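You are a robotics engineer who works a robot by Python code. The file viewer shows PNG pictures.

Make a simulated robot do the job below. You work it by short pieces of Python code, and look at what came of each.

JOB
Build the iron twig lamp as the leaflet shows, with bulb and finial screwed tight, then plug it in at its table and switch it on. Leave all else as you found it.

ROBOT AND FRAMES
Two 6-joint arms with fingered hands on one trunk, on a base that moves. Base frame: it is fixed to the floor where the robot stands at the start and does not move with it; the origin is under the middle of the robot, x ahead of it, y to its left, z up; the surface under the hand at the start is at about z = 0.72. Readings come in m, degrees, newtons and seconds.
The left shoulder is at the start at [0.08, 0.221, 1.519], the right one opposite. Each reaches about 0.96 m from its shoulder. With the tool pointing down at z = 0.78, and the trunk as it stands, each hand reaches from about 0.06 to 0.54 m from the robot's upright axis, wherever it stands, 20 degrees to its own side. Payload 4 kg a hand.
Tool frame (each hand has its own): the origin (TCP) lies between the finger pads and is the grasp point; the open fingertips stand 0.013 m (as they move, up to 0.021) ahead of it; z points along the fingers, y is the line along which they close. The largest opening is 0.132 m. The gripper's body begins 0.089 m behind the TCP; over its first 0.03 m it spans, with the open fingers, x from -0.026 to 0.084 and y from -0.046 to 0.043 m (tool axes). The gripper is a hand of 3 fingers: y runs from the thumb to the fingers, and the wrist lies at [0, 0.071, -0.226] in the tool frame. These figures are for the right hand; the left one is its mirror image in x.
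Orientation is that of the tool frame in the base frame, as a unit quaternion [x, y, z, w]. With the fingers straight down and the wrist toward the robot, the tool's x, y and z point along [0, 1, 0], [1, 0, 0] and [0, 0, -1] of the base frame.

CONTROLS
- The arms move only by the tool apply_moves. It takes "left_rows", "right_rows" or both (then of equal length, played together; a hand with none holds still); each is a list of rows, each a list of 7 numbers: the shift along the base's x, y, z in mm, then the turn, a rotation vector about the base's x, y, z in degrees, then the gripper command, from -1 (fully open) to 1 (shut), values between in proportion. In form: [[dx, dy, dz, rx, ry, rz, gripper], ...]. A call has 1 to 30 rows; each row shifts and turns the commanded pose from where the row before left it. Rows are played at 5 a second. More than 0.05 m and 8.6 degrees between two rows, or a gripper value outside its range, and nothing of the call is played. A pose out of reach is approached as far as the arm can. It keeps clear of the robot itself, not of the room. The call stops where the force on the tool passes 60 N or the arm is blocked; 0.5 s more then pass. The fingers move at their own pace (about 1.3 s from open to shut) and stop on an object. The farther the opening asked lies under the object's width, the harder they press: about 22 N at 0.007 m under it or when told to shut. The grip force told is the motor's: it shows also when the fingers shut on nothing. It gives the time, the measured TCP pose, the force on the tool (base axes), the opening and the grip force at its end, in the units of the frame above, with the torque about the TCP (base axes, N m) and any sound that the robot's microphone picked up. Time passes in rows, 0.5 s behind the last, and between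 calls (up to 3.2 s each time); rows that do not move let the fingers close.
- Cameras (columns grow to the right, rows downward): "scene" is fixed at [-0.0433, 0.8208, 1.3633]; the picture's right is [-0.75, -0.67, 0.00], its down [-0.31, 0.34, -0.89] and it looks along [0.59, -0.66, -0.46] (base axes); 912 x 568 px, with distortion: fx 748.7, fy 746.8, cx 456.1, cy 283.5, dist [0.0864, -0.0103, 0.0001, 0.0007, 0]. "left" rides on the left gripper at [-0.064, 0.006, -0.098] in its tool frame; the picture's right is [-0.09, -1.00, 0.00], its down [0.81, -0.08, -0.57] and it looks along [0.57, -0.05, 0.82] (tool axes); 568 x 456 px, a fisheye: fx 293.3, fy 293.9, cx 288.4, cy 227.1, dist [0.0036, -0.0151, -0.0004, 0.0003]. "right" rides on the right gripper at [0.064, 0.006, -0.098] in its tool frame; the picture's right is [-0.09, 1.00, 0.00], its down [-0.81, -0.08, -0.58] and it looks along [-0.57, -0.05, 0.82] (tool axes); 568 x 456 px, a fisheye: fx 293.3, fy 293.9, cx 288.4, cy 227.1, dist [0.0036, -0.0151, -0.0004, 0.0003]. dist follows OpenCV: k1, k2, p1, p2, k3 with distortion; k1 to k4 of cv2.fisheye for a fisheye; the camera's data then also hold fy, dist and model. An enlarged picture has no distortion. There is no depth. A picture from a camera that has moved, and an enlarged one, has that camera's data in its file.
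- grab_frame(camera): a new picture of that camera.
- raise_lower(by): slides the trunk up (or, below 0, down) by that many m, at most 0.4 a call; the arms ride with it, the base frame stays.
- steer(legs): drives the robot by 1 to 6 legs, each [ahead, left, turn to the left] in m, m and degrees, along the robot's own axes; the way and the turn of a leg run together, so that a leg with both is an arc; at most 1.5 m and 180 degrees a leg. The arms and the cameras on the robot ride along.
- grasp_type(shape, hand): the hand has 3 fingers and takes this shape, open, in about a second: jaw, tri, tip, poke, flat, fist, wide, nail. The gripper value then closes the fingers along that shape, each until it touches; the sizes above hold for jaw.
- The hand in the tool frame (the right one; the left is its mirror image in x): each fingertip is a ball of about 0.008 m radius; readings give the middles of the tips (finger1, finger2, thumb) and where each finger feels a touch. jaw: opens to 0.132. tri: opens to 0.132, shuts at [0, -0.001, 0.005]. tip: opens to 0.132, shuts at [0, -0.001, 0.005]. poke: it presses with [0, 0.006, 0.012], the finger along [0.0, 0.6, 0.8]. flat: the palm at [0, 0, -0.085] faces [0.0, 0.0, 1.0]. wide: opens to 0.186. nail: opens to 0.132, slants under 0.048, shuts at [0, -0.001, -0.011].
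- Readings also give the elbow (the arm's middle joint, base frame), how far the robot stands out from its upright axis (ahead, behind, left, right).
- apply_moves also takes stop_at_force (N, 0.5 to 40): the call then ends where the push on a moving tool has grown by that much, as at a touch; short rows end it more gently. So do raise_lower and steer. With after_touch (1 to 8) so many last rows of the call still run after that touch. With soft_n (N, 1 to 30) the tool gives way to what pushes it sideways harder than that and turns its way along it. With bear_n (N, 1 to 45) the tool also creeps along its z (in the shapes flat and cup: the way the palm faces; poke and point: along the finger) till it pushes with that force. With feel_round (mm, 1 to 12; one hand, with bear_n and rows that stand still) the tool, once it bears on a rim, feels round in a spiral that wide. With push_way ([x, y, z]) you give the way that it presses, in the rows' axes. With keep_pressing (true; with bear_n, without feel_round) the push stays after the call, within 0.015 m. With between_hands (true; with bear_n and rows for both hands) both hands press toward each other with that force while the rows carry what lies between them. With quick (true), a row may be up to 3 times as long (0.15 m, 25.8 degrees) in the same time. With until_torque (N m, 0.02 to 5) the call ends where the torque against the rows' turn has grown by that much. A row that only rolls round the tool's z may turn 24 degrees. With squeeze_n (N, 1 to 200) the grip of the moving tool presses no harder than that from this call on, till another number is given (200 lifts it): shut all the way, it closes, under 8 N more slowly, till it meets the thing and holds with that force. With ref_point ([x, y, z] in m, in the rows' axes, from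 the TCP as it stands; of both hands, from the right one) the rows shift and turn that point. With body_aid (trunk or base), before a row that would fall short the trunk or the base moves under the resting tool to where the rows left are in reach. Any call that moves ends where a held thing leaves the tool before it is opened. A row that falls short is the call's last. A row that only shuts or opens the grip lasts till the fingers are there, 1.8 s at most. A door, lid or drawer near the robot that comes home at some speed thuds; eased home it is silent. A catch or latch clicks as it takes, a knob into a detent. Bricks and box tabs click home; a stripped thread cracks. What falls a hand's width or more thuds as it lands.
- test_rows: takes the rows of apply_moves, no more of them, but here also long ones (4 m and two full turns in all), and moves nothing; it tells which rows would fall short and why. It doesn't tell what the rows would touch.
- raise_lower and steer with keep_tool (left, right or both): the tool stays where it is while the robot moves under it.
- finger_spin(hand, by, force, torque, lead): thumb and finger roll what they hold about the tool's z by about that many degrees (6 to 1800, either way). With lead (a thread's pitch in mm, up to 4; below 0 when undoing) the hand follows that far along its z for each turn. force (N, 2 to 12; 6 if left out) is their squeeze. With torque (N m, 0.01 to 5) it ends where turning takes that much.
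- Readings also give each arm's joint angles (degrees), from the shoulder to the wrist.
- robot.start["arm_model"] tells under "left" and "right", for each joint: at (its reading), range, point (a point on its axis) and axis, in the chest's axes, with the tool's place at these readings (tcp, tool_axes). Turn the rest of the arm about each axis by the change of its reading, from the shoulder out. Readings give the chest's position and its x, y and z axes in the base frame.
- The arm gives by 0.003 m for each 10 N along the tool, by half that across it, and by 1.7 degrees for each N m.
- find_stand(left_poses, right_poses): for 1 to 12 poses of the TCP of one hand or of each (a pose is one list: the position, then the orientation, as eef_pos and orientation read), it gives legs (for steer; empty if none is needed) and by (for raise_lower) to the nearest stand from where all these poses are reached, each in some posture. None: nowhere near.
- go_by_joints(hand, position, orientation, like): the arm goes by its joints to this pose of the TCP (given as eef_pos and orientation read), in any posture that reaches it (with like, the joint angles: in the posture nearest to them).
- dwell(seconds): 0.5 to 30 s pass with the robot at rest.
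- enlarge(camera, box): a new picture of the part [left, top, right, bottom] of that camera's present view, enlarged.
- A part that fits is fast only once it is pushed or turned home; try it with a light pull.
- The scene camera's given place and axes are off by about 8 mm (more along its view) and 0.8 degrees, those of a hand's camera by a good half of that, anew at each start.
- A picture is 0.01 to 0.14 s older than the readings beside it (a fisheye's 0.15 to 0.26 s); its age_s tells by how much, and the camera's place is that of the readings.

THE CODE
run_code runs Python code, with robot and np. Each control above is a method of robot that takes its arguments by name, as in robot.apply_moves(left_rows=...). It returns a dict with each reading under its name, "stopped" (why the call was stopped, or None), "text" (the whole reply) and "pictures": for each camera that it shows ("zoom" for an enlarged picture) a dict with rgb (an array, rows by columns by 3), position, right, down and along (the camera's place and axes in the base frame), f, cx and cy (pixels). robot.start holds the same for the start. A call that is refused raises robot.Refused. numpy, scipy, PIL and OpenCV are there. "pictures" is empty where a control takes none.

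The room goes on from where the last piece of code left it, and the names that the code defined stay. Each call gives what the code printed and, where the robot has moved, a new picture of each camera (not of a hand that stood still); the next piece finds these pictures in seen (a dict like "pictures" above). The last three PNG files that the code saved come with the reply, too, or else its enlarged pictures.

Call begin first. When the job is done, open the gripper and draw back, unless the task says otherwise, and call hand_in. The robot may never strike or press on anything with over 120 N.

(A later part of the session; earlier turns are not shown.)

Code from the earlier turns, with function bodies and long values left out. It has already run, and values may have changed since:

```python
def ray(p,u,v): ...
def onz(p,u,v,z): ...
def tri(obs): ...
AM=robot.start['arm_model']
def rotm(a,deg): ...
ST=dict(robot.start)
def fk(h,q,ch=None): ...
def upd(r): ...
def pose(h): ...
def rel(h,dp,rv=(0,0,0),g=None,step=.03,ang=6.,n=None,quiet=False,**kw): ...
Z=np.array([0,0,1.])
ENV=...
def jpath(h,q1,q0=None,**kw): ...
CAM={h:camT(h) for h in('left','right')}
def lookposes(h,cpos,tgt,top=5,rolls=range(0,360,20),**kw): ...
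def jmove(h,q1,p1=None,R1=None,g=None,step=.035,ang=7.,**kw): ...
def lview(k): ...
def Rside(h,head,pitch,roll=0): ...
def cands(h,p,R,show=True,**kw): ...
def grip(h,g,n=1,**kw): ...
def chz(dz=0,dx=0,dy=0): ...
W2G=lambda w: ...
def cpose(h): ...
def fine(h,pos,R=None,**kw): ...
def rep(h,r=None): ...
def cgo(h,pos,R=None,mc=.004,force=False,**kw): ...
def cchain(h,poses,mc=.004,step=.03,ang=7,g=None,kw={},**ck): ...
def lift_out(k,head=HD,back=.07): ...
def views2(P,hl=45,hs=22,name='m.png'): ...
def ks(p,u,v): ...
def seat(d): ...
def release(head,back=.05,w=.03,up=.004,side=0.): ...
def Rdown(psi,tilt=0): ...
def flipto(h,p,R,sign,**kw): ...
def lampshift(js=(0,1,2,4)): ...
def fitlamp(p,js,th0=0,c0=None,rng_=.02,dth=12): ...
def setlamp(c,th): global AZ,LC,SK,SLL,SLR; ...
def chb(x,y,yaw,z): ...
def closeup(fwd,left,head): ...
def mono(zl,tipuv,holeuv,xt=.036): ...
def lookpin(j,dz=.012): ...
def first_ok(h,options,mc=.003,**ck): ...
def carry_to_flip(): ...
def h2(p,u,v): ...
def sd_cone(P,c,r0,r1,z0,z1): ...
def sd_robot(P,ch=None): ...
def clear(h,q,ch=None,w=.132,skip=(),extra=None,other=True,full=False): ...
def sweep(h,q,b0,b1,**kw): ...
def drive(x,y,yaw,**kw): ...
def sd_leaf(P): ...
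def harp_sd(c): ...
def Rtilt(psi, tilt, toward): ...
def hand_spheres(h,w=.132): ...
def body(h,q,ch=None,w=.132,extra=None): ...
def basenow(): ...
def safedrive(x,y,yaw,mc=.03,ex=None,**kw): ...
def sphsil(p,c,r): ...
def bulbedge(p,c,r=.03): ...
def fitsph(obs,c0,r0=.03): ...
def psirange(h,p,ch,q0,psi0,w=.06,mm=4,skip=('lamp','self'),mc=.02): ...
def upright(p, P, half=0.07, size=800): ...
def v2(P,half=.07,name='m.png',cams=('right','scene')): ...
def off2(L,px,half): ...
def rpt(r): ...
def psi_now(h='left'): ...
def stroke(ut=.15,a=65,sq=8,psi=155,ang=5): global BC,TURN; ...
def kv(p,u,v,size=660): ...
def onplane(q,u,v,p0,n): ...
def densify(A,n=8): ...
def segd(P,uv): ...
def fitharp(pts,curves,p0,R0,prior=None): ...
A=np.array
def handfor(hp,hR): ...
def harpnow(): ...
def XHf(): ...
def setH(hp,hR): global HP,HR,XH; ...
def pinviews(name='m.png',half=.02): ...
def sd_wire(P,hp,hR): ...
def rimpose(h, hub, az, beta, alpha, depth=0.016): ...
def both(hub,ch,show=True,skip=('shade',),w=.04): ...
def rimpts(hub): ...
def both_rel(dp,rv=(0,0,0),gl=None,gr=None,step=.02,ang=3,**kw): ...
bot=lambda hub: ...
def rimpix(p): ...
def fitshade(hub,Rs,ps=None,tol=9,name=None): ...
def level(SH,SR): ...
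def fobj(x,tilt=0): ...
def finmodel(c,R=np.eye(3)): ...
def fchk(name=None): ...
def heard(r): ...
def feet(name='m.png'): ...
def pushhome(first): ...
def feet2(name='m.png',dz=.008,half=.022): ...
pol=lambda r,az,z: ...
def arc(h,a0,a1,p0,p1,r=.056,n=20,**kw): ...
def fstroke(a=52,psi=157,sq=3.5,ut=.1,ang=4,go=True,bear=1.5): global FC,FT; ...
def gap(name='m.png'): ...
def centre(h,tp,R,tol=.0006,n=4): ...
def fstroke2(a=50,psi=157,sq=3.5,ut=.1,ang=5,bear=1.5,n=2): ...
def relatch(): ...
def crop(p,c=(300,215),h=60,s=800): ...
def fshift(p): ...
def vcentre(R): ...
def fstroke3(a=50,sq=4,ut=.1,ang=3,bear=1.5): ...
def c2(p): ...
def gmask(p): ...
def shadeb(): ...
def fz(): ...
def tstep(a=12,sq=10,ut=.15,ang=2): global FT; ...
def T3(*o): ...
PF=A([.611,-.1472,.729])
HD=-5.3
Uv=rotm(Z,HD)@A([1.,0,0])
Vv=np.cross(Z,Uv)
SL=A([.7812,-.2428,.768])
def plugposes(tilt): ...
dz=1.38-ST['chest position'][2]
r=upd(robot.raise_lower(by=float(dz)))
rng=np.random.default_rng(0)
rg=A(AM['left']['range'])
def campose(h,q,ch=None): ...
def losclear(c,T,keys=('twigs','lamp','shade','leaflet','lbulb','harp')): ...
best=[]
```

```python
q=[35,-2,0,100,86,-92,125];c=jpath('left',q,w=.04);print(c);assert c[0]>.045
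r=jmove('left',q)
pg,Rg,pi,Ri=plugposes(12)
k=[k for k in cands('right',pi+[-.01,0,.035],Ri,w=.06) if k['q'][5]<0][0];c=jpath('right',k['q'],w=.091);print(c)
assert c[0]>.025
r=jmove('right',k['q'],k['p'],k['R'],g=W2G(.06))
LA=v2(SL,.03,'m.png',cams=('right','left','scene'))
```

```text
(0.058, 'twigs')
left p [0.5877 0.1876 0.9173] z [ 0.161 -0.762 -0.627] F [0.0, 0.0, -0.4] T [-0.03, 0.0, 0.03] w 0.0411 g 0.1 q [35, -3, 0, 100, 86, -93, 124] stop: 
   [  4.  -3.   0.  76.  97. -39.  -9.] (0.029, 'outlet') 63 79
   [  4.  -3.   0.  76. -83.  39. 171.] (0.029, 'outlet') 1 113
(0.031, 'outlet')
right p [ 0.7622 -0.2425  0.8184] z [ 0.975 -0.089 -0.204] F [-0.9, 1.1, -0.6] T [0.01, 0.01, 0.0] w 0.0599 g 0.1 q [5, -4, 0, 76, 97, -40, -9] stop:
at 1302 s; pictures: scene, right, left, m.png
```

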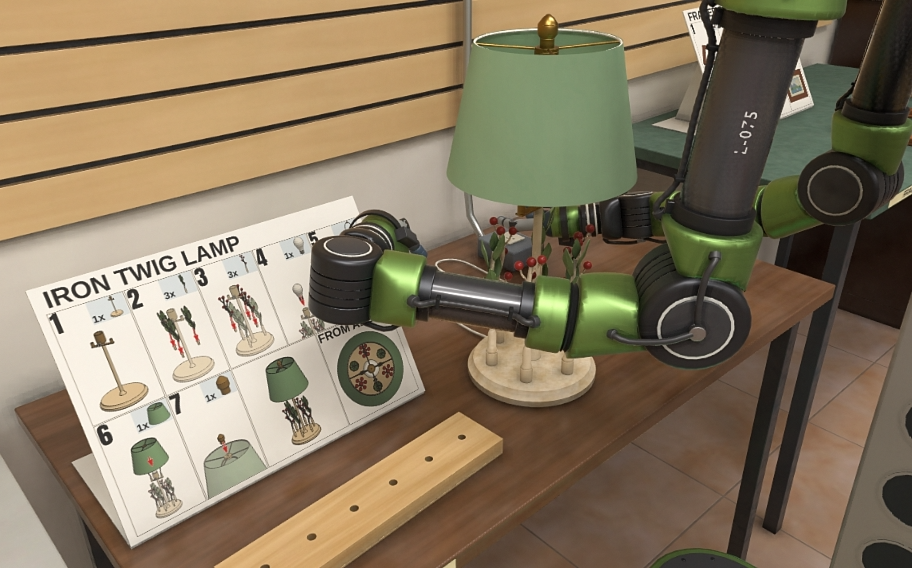

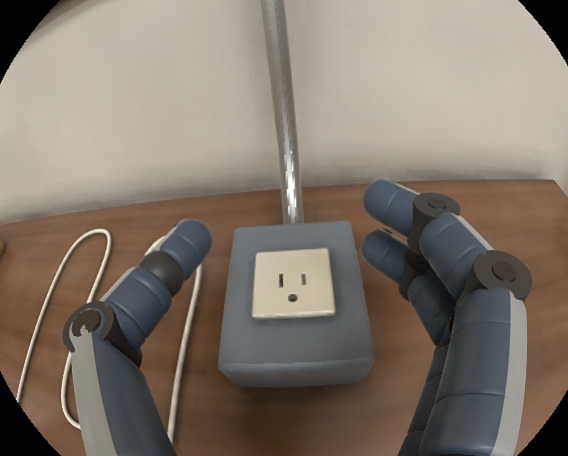

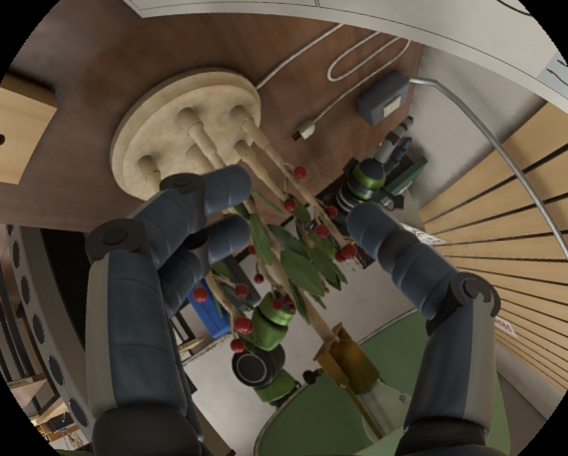

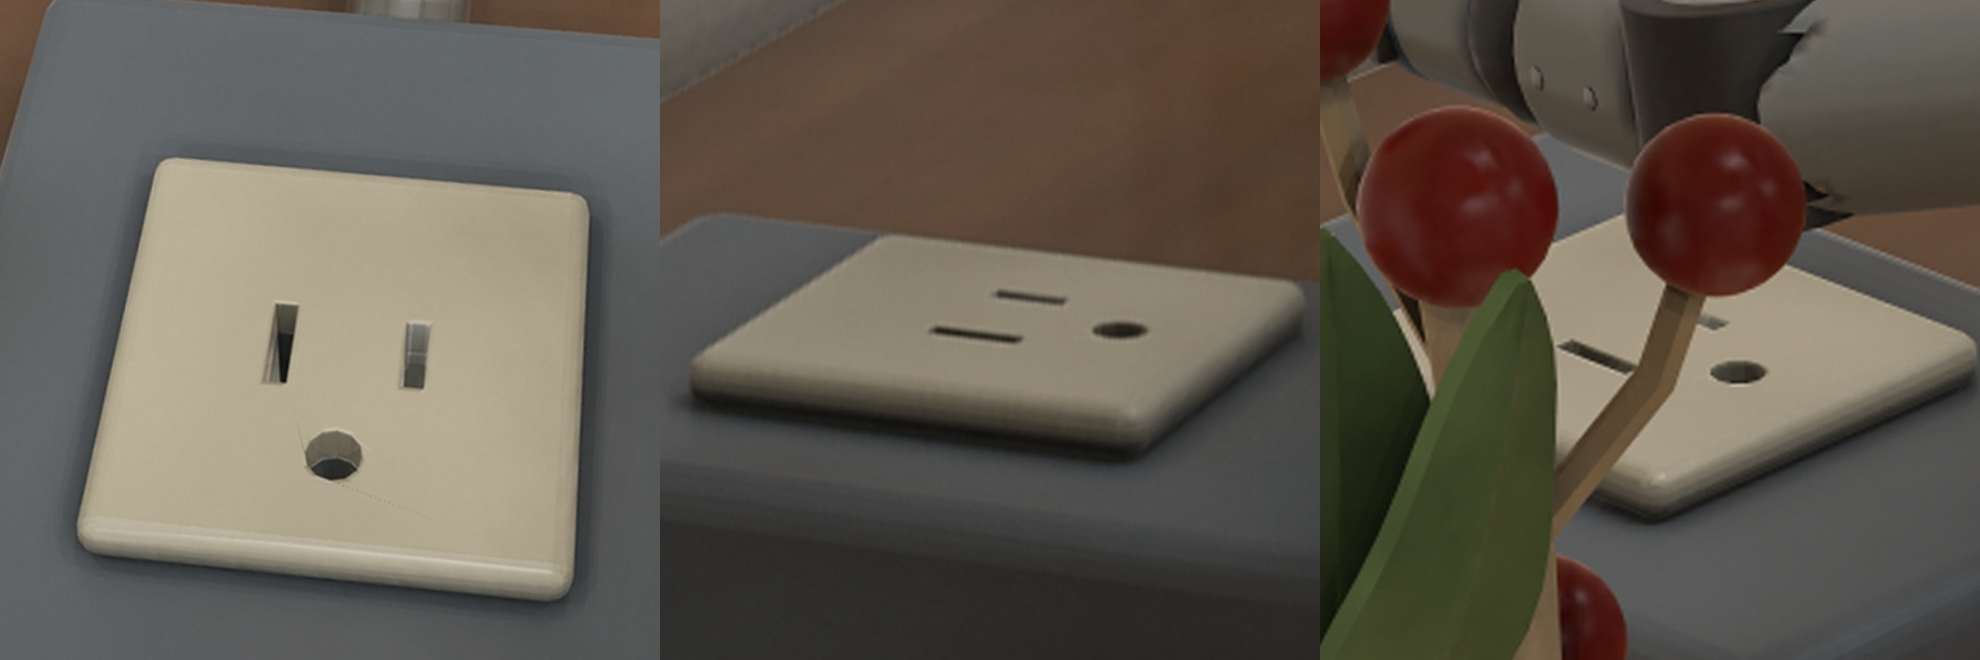

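```python
r_,l_,s_=LA
def T6(*o):return tri([kv(p,u,v,660) for p,u,v in o])
sp=T6((r_,281,343),(l_,316,335));sm=T6((r_,416,355),(l_,371,297));gr=T6((r_,333,455),(l_,460,330),(s_,419,372));print(sp,sm,gr)
for u,v in((281,343),(416,355),(333,455),(170,158),(580,194),(95,520),(560,568)):print(onz(*kv(r_,u,v,660),gr[0][2]))
pg,Rg,pi,Ri=plugposes(12)
print(pg,Rg.round(2))
r=cchain('right',[(pi+[-.04,0,.07],Ri),((pi+pg)/2+[0,0,.11],rotm(Vv,45)@Ri),(pg+[0,0,.06],Rg)],w=.06,skip=('plug',))
LB=v2(PF+Uv*.005,.04,'m.png',cams=('right','left'))
```

```text
(array([ 0.7804, -0.2384,  0.7684]), [0.8, 0.8]) (array([ 0.779 , -0.2506,  0.7686]), [0.7, 0.7]) (array([ 0.7691, -0.2426,  0.7679]), [1.1, 1.2, 1.5])
[ 0.7797 -0.2384  0.7679]
[ 0.7786 -0.2506  0.7679]
[ 0.7681 -0.2433  0.7679]
[ 0.8011 -0.227   0.7679]
[ 0.7973 -0.2666  0.7679]
[ 0.7615 -0.2232  0.7679]
[ 0.7576 -0.2624  0.7679]
[ 0.626  -0.1486  0.7369] [[ 0.97 -0.09 -0.21]
 [-0.09 -1.    0.02]
 [-0.21  0.   -0.98]]
  check [((0.032, 'outlet'), [5.0, -10.0, 0.0, 88.0, 89.0, -39.0, 1.0]), ((0.065, 'outlet'), [-2.0, -2.0, 0.0, 107.0, 38.0, -72.0, 84.0]), ((0.061, 'table'), [-5.0, 13.0, 0.0, 83.0, 42.0, -96.0, 110.0])]
right p [ 0.6267 -0.1502  0.7975] z [-0.206  0.02  -0.978] F [0.5, 0.4, 0.4] T [-0.02, -0.03, -0.01] w 0.0599 g 0.0 q [-5, 12, 0, 84, 42, -96, 110] stop:
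at 1307 s; pictures: scene, right, m.png
```

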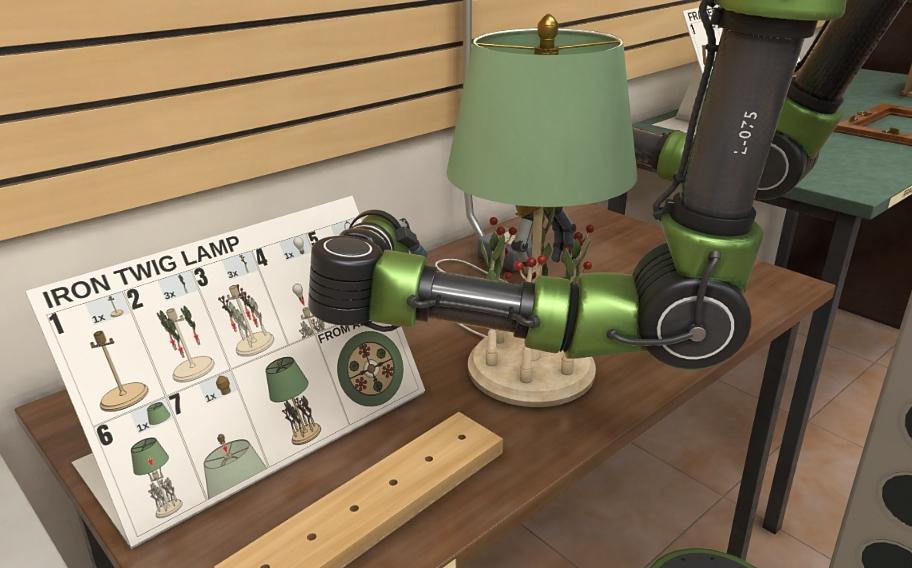

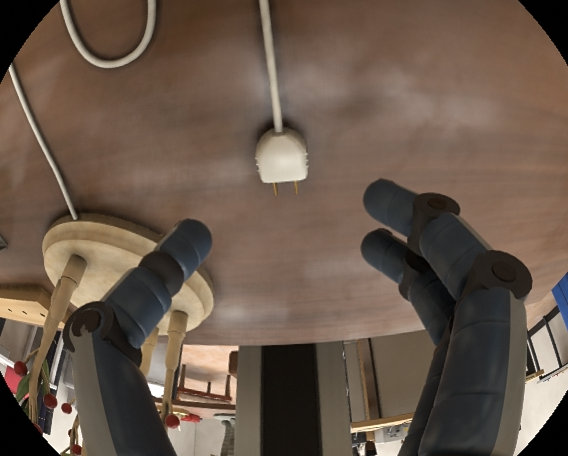

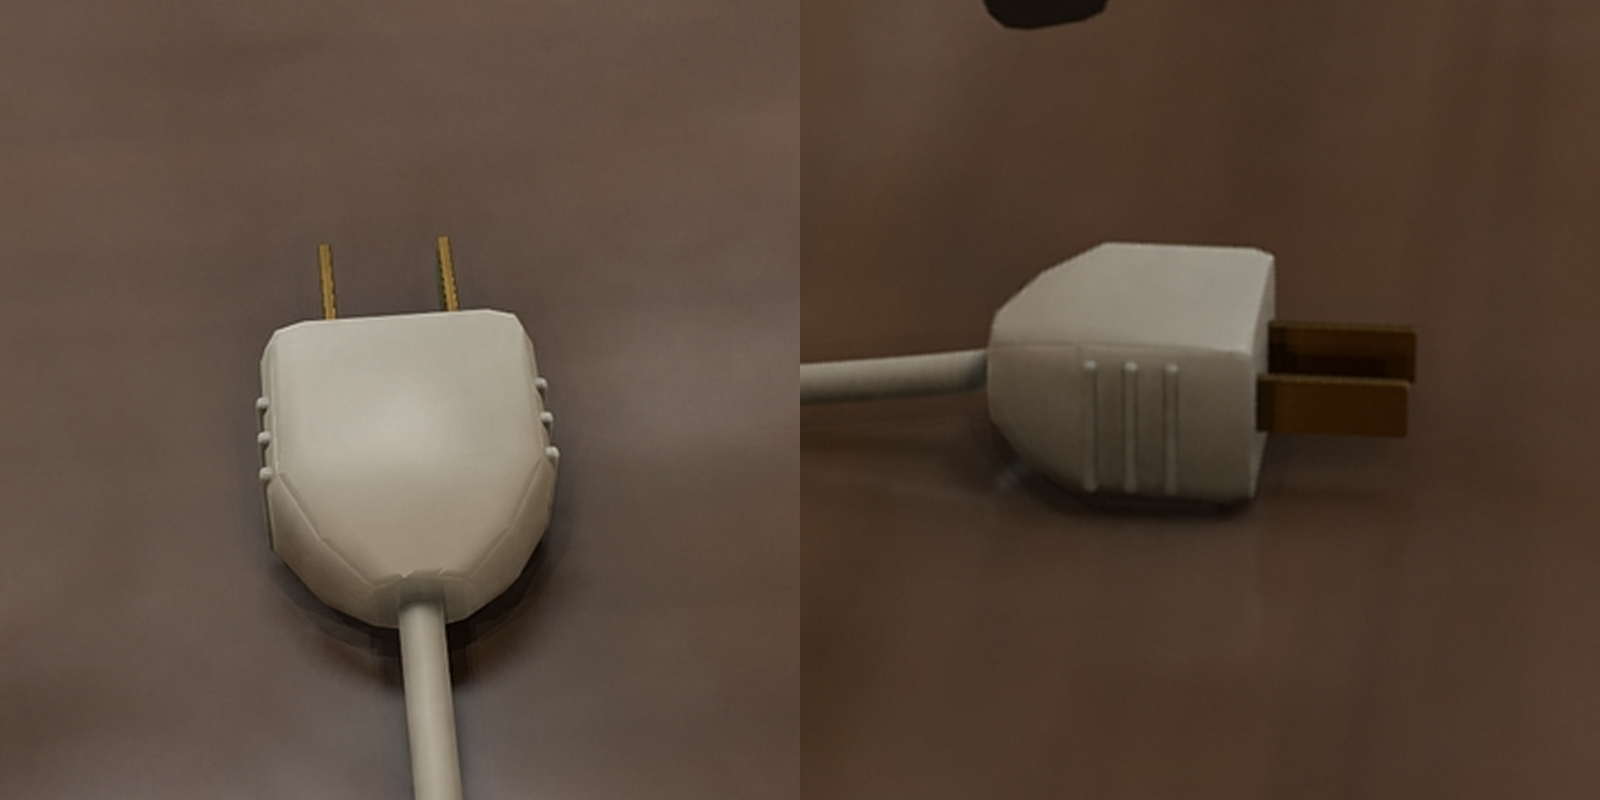

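```python
r_,l_=LB
def T8(*o):return tri([kv(p,u,v,800) for p,u,v in o])
tp_=T8((r_,444,238),(l_,606,381));tm_=T8((r_,325,245),(l_,614,327));ribp=T8((r_,547,417),(l_,332,367));print(tp_,tm_,ribp)
ribm=onz(*kv(r_,264,438,800),ribp[0][2]);ribp2=onz(*kv(r_,547,417,800),ribp[0][2]);print(ribm,ribp2,np.degrees(np.arctan2(*(ribp2-ribm)[[1,0]]))-90)
RM=(ribm+ribp2)/2;print(RM)
Rg=Rside('right',HD,97);tips=A([RM[0],RM[1],.7302])+Uv*.001;pg=tips-Rg[:,2]*.005;print(pg)
r=grip('right',W2G(.05),1)
r=cgo('right',pg+[0,0,.022],Rg,skip=('plug',),step=.01)
r=fine('right',pg+[0,0,.008],Rg,step=.005,stop_at_force=3)
LB=v2(PF+Uv*.012,.04,'m.png',cams=('right','left'))
```

```text
(array([ 0.5971, -0.1402,  0.7333]), [2.0, 2.0]) (array([ 0.5959, -0.1526,  0.7334]), [1.9, 1.9]) (array([ 0.624 , -0.1358,  0.7371]), [1.8, 1.8])
[ 0.6236 -0.1618  0.7371] [ 0.626  -0.1355  0.7371] -5.336748954961635
[ 0.6248 -0.1487  0.7371]
[ 0.6264 -0.1488  0.7352]
  check {'ok': True, 'clear': (0.022, 'table'), 'margin': np.float64(19.6), 'jump': 1, 'q': array([ -5.7,   9.9,   0. ,  80.1,  40.5, -88.2, 103.2])}
right p [ 0.6257 -0.1475  0.7563] z [-0.126  0.008 -0.992] F [-0.5, 0.5, -0.9] T [0.03, 0.0, -0.04] w 0.0507 g 0.0 q [-6, 9, 0, 81, 40, -88, 104] stop: 
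right p [ 0.6248 -0.1478  0.7421] z [-0.123  0.012 -0.992] F [-0.5, 1.0, 0.7] T [-0.01, -0.02, -0.01] w 0.0507 g 0.0 q [-6, 9, 0, 79, 41, -86, 102] stop:
at 1311 s; pictures: scene, right, m.png
```

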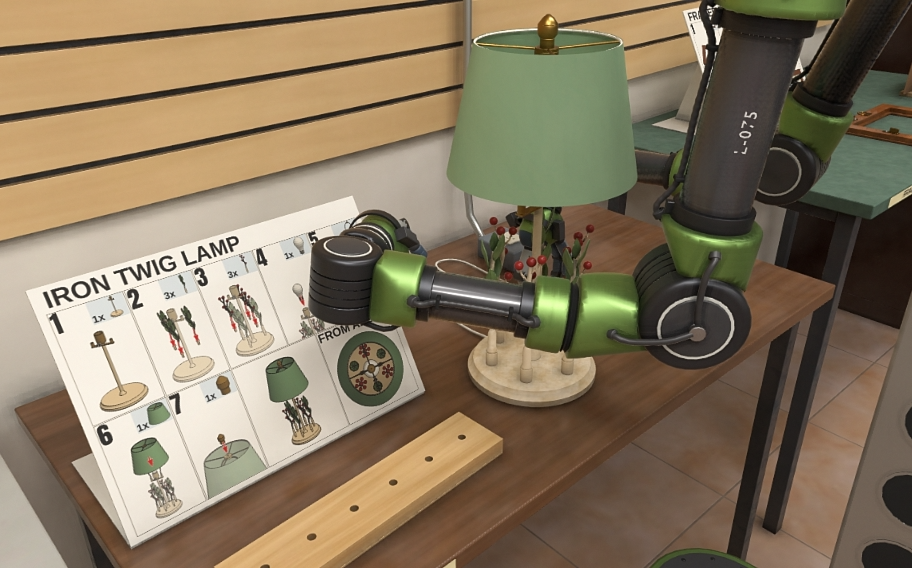

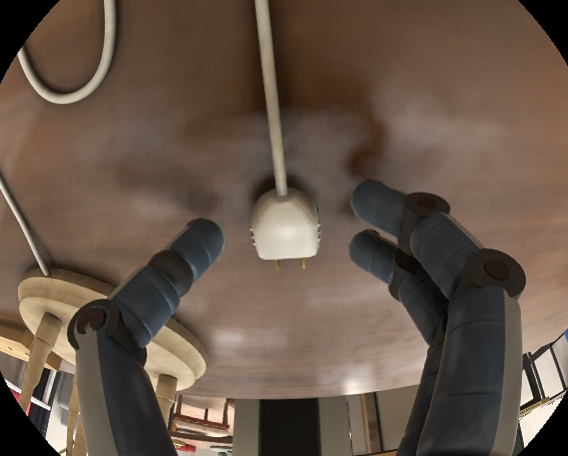

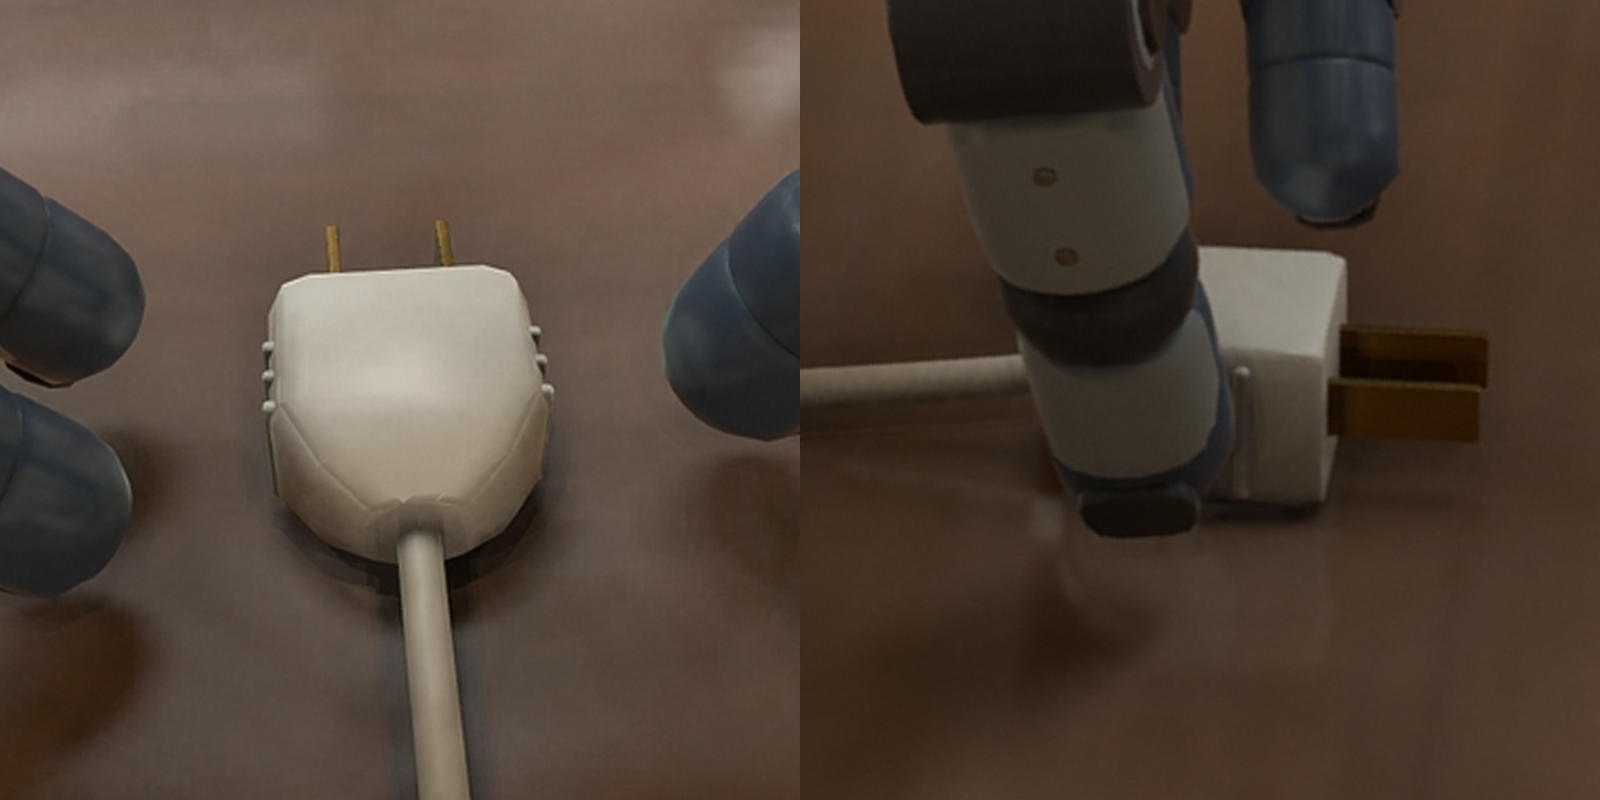

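```python
r=rel('right',[0.0005,0,-.009],step=.0015,stop_at_force=2.5);rpt(r)
if r['stopped']:r=rel('right',[0,0,.0012])
r=grip('right',1,2,squeeze_n=6);rep('right');print(ST['right_fingertips'])
LB=v2(PF+Uv*.012,.04,'m.png',cams=('right','left'))
```

```text
right p [ 0.6264 -0.1494  0.7359] z [-0.121  0.009 -0.993] F [0.0, -0.1, 1.2] T [-0.04, -0.01, 0.04] w 0.0502 g 0.1 q [-6, 10, 0, 78, 41, -86, 101] stop: stopped in row 7 (right hand): the force on the tool changed by as much as was asked; the commanded pose now l
    > right_touch: [[0.0164, 0.0334, 0.015], -, -]
   >> right joints allow a turn about the tool's z of: [60.0, -60.0]
   >> stopped in row 7 (right hand): the force on the tool changed by as much as was asked; the commanded pose now lies on the row's line, as far along as the tool got
right p [ 0.6266 -0.1468  0.737 ] z [-0.123  0.012 -0.992] F [-0.1, 0.3, 0.6] T [-0.03, -0.01, -0.03] w 0.0502 g 0.1 q [-6, 10, 0, 78, 41, -86, 101] stop: 
right p [ 0.6268 -0.1467  0.7371] z [-0.123  0.012 -0.992] F [-0.2, 0.7, -0.4] T [0.0, 0.02, 0.0] w 0.0198 g 6.2 q [-6, 10, 0, 78, 41, -86, 101] stop: 
    > right_touch: [[0.007, 0.0105, 0.0067], [-0.0111, 0.0138, 0.0052], [0.0002, -0.0136, 0.0043]]
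[[0.0125, 0.0143, 0.005], [-0.0123, 0.0195, 0.0053], [-0.0001, -0.0207, 0.0036]]
at 1315 s; pictures: scene, right, m.png
```

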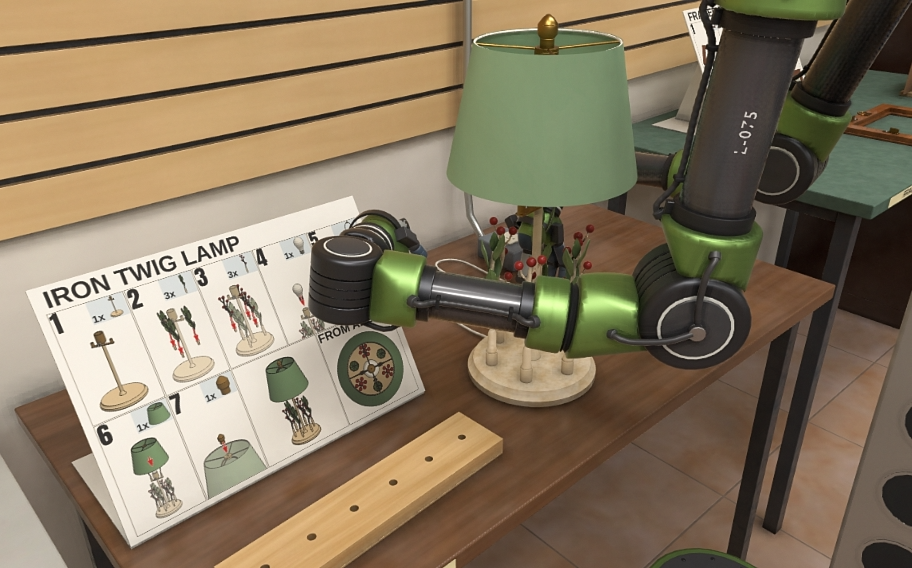

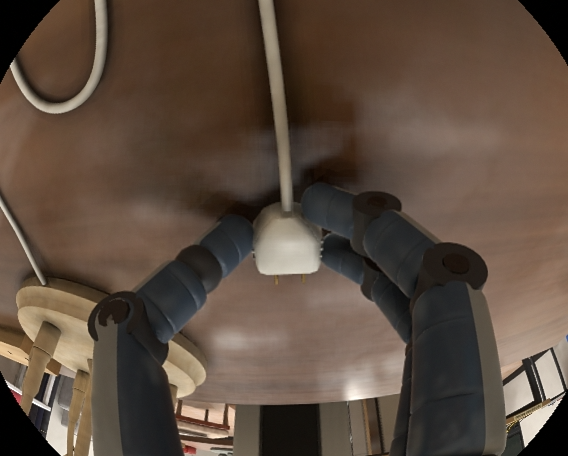

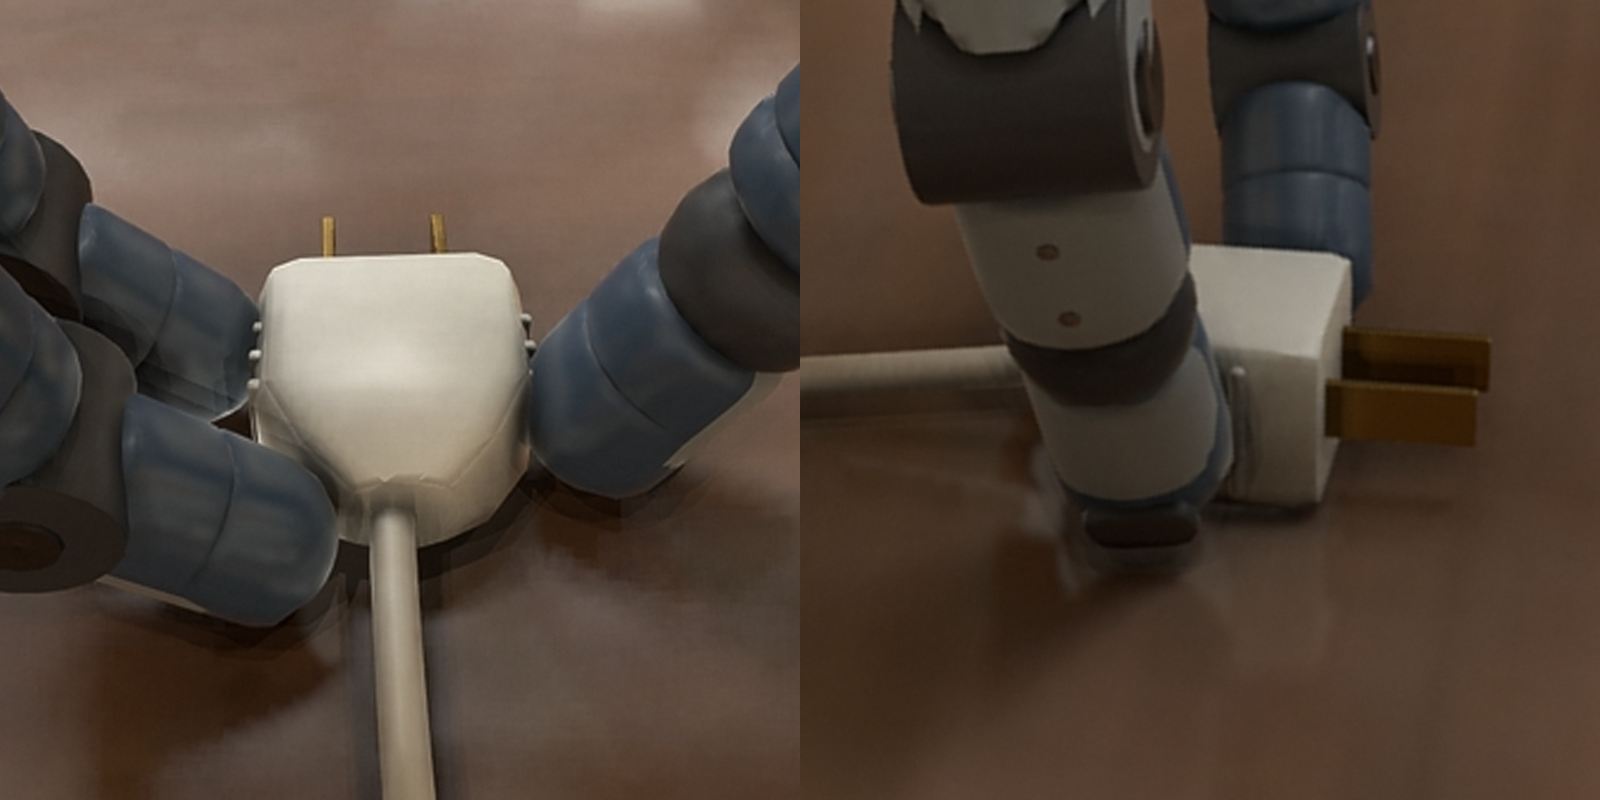

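```python
r=grip('right',1,2,squeeze_n=15);rep('right');print(ST['right_fingertips'])
r=rel('right',[0,0,.04],step=.008);rpt(r)
def plugview(half=.03,name='m.png',cams=('right','left'),off=(-.02,0,.007)):
    p,R=pose('right');return v2(p+R@A(off),half,name,cams)
LB=plugview(.04)
```

```text
right p [ 0.6267 -0.1467  0.7371] z [-0.123  0.012 -0.992] F [-0.4, 0.2, 0.8] T [-0.01, 0.01, 0.01] w 0.0202 g 14.9 q [-6, 10, 0, 78, 41, -86, 101] stop: 
    > right_touch: [[0.0074, 0.009, 0.0045], [-0.011, 0.0134, 0.0052], [0.0002, -0.0122, 0.0046]]
[[0.0125, 0.0143, 0.005], [-0.0123, 0.0195, 0.0053], [0.0, -0.0177, 0.0034]]
right p [ 0.6267 -0.1469  0.7763] z [-0.123  0.012 -0.992] F [-1.2, -0.6, -0.7] T [0.0, 0.0, -0.02] w 0.0202 g 14.9 q [-6, 9, 0, 85, 41, -91, 106] stop: 
    > right_touch: [[0.0083, 0.0083, 0.0043], [-0.0109, 0.0137, 0.005], [0.0002, -0.0116, 0.0035]]
   >> right joints allow a turn about the tool's z of: [60.0, -40.0]
at 1318 s; pictures: scene, right, m.png
```

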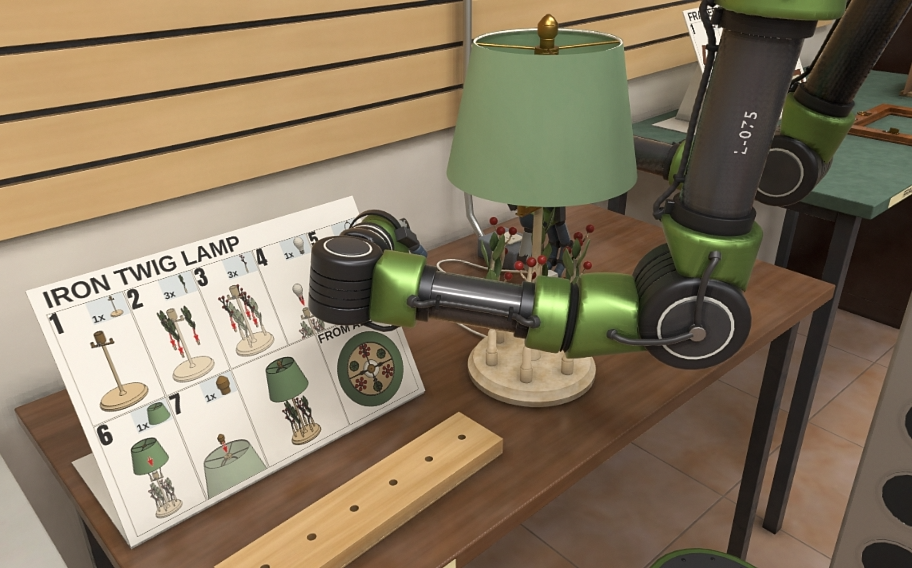

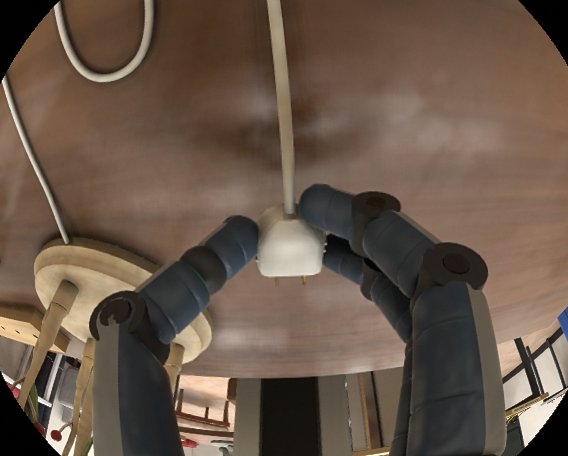

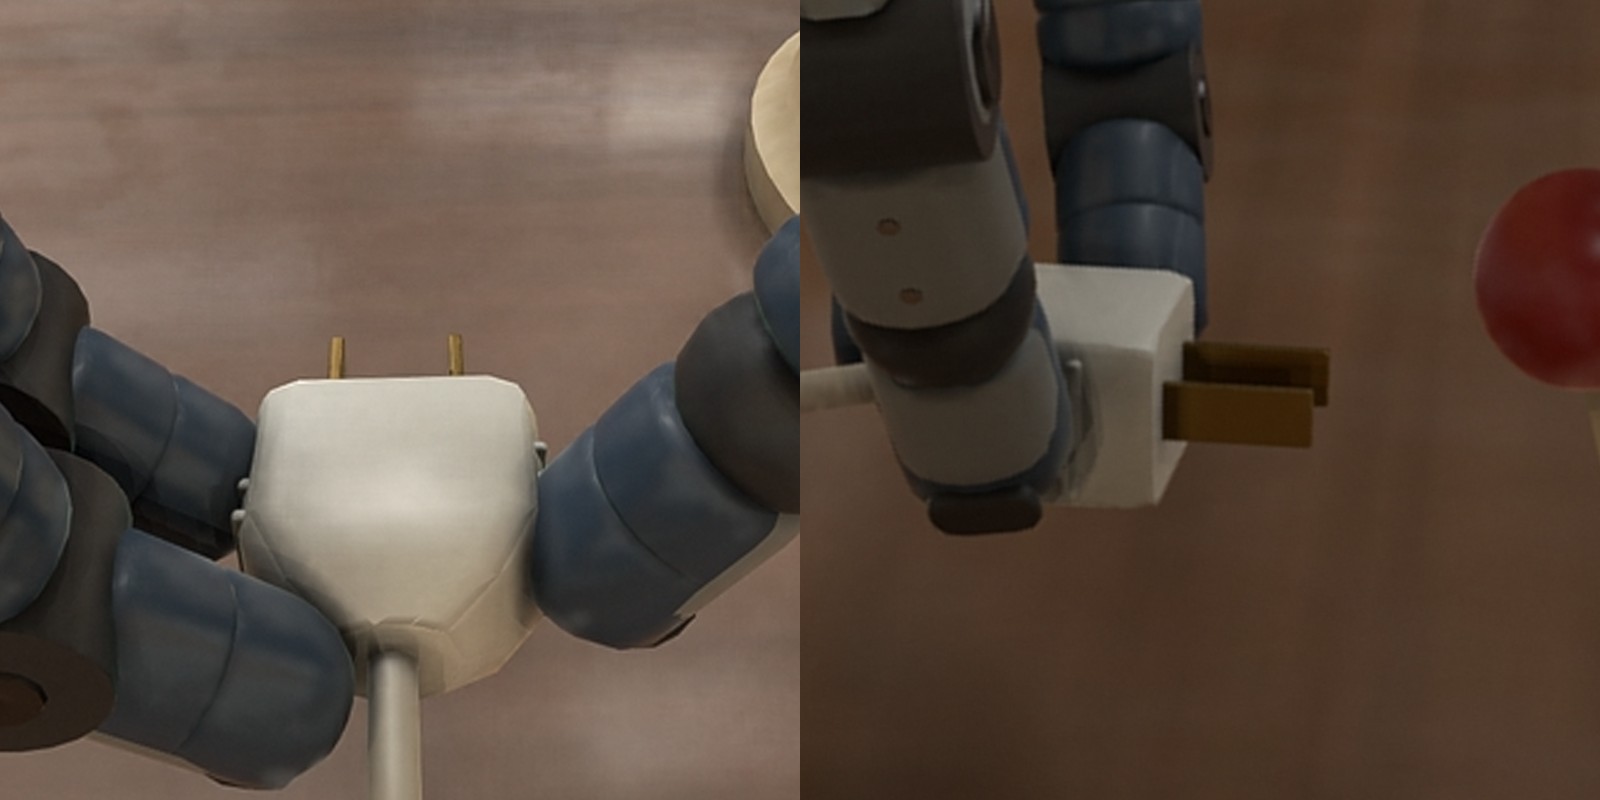

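```python
SL=A([.7795,-.2445,.7683]);Rg=Rside('right',HD,97);Ri=rotm(Vv,-90)@Rg
TIP=A([-.029,0,.009])
ph=SL+[0,0,.02]-Ri@TIP;p0=pose('right')[0];print(ph)
EX=A([[-.026,0,.008,.009]])
r=cchain('right',[(p0+[0,0,.04],Rg),((p0+ph)/2+[0,0,.06],rotm(Vv,45)@Ri),(ph+[-.02,0,.02],Ri),(ph,Ri)],w=.03,skip=('plug',),extra=EX,step=.015,ang=5)
print(heard(r))
LB=v2(SL+[0,0,.018],.03,'m.png',cams=('right','left'))
```

```text
[ 0.7741 -0.244   0.8182]
  check [((0.045, 'table'), [-6.0, 10.0, 0.0, 90.0, 41.0, -96.0, 110.0]), ((0.075, 'outlet'), [-2.0, -5.0, 0.0, 106.0, 39.0, -65.0, 78.0]), ((0.034, 'outlet'), [5.0, -5.0, 0.0, 78.0, 102.0, -40.0, -16.0]), ((0.014, 'outlet'), [5.0, -0.0, 0.0, 69.0, 107.0, -41.0, -22.0])]
right p [ 0.7754 -0.2467  0.8194] z [ 0.989 -0.093 -0.119] F [-0.7, 0.5, -0.6] T [0.0, 0.02, 0.01] w 0.0202 g 15.2 q [5, -1, 0, 70, 107, -41, -22] stop: 
    > right_touch: [[0.0078, 0.0087, 0.0052], [-0.0108, 0.0138, 0.0056], [-0.0003, -0.0117, 0.0038]]
[]
at 1323 s; pictures: scene, right, m.png
```

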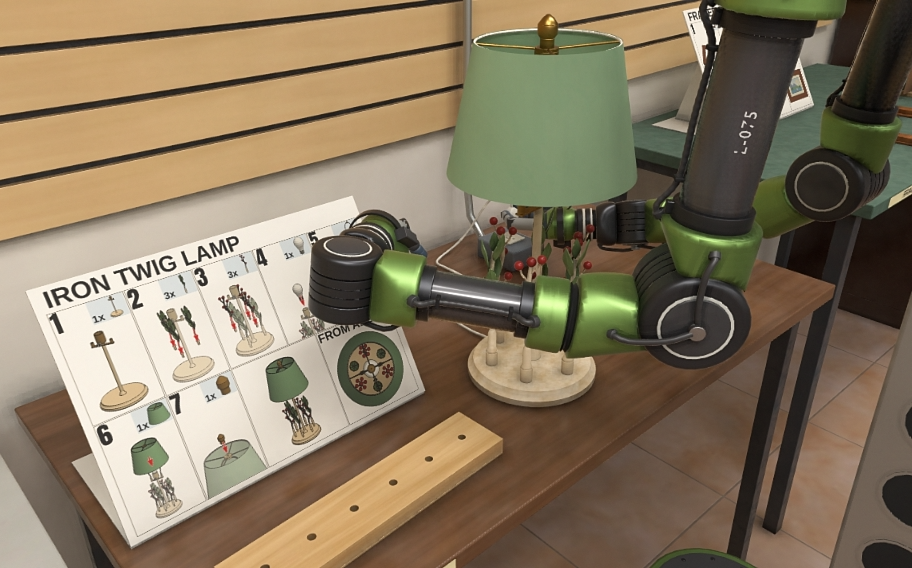

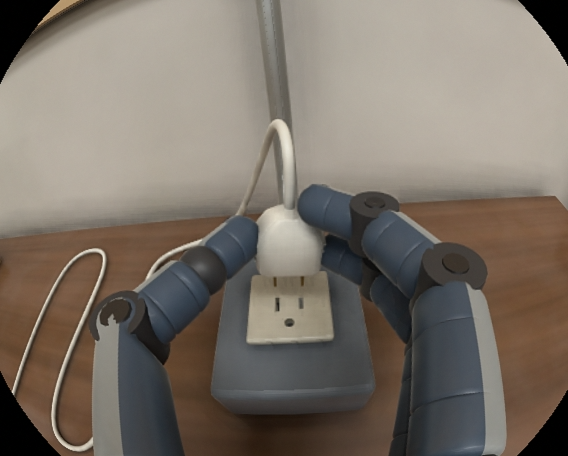

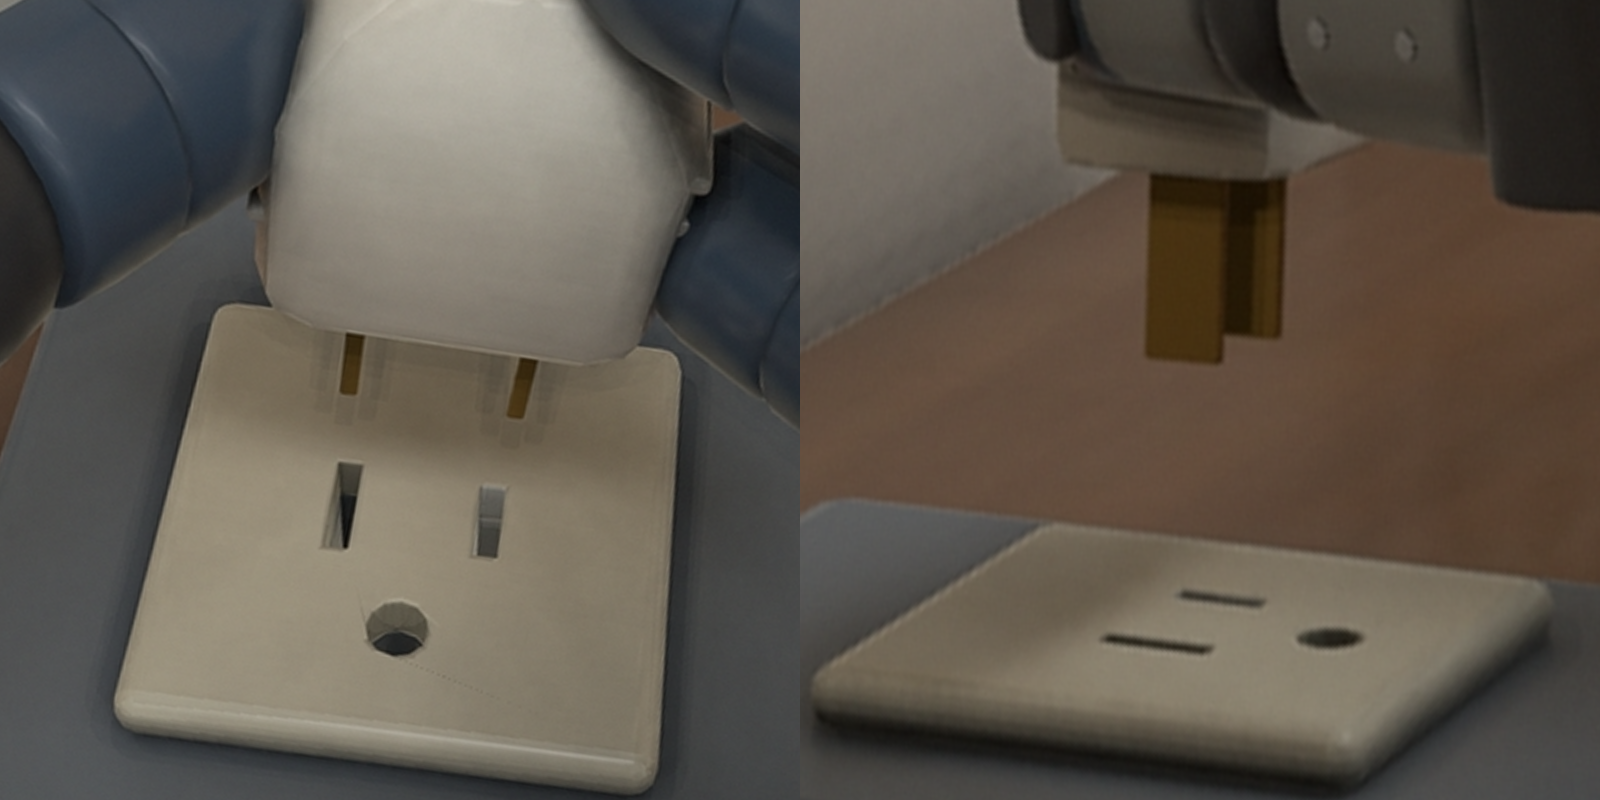

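```python
r_,l_=LB
a=T8((r_,349,394),(l_,421,362));b=T8((r_,516,417),(l_,480,338));print(a,b)
sa=T8((r_,334,547),(l_,411,651));sb=T8((r_,485,557),(l_,464,603));sa2=T8((r_,350,464),(l_,304,637));sb2=T8((r_,494,485),(l_,380,594));print(sa,sb,sa2,sb2)
def plane(p,q1,q2):
    n=np.cross(ray(*kv(p,*q1,800))[1],ray(*kv(p,*q2,800))[1]);return n/np.linalg.norm(n)
N=A([plane(r_,(349,394),(354,334)),plane(r_,(516,417),(528,359)),plane(l_,(346,357),(349,177)),plane(l_,(421,362),(423,181)),plane(l_,(480,338),(484,181))])
ax=np.linalg.svd(N)[2][-1];ax*=np.sign(ax[2]);print('axis up',ax,N@ax)
d=a[0]-b[0];print('tip line',d,np.degrees(np.arctan2(d[1],d[0]))-90,np.degrees(d[2]/np.linalg.norm(d)))
d=(sa[0]+sa2[0]-sb[0]-sb2[0])/2;print('slot line',d,np.degrees(np.arctan2(d[1],d[0]))-90,np.degrees(d[2]/np.linalg.norm(d)))
TC=(a[0]+b[0])/2+Uv*.00315;SCn=(sa[0]+sa2[0]+sb[0]+sb2[0])/4;print(TC,SCn,SCn-TC)
# body edge in the right view
print('edge',plane(r_,(310,325),(590,363)),'plate edge',plane(r_,(140,700),(630,760)))
```

```text
(array([ 0.7768, -0.2409,  0.7904]), [0.0, 0.0]) (array([ 0.7759, -0.2531,  0.7892]), [0.1, 0.1])
(array([ 0.7772, -0.2392,  0.7685]), [0.3, 0.3]) (array([ 0.7767, -0.2516,  0.7687]), [0.2, 0.2]) (array([ 0.7858, -0.2401,  0.7685]), [0.1, 0.1]) (array([ 0.7838, -0.2523,  0.7686]), [0.3, 0.3])
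axis up [ 0.0045 -0.0724  0.9974] [ 0.0002 -0.0002 -0.0007  0.0067 -0.006 ]
tip line [0.0009 0.0121 0.0011] -4.208448349685099 5.282788893643809
slot line [ 0.0013  0.0123 -0.0001] -5.861809516406382 -0.6750224031431257
[ 0.7794 -0.2473  0.7898] [ 0.7809 -0.2458  0.7686] [ 0.0014  0.0015 -0.0212]
edge [-0.7738  0.1052 -0.6247] plate edge [-0.8897  0.0861 -0.4484]
at 1323 s; pictures: none, as the robot has not moved
```

```python
p,Rc,_=cpose('right');TIP=(TC-p)@Rc;print(TIP)
Ri=rotm(Z,-1.3)@rotm(Uv,-4.6)@Rc
r=fine('right',SCn+[0,0,.007]-Ri@TIP,Ri,step=.004,ang=2,stop_at_force=4)
def pv(name='m.png'):return v2(SCn+[0,0,.006],.02,name,cams=('right','left'))
LB=pv()
```

```text
[-0.0287 -0.0003  0.0073]
right p [ 0.7767 -0.2418  0.8066] z [ 0.985 -0.126 -0.122] F [-0.5, 0.6, -0.5] T [0.01, -0.01, 0.01] w 0.0202 g 15.0 q [3, -1, 0, 68, 107, -37, -26] stop: 
    > right_touch: [[0.0078, 0.0087, 0.0052], [-0.0105, 0.0138, 0.0054], [-0.001, -0.0112, 0.0041]]
at 1324 s; pictures: scene, right, m.png
```

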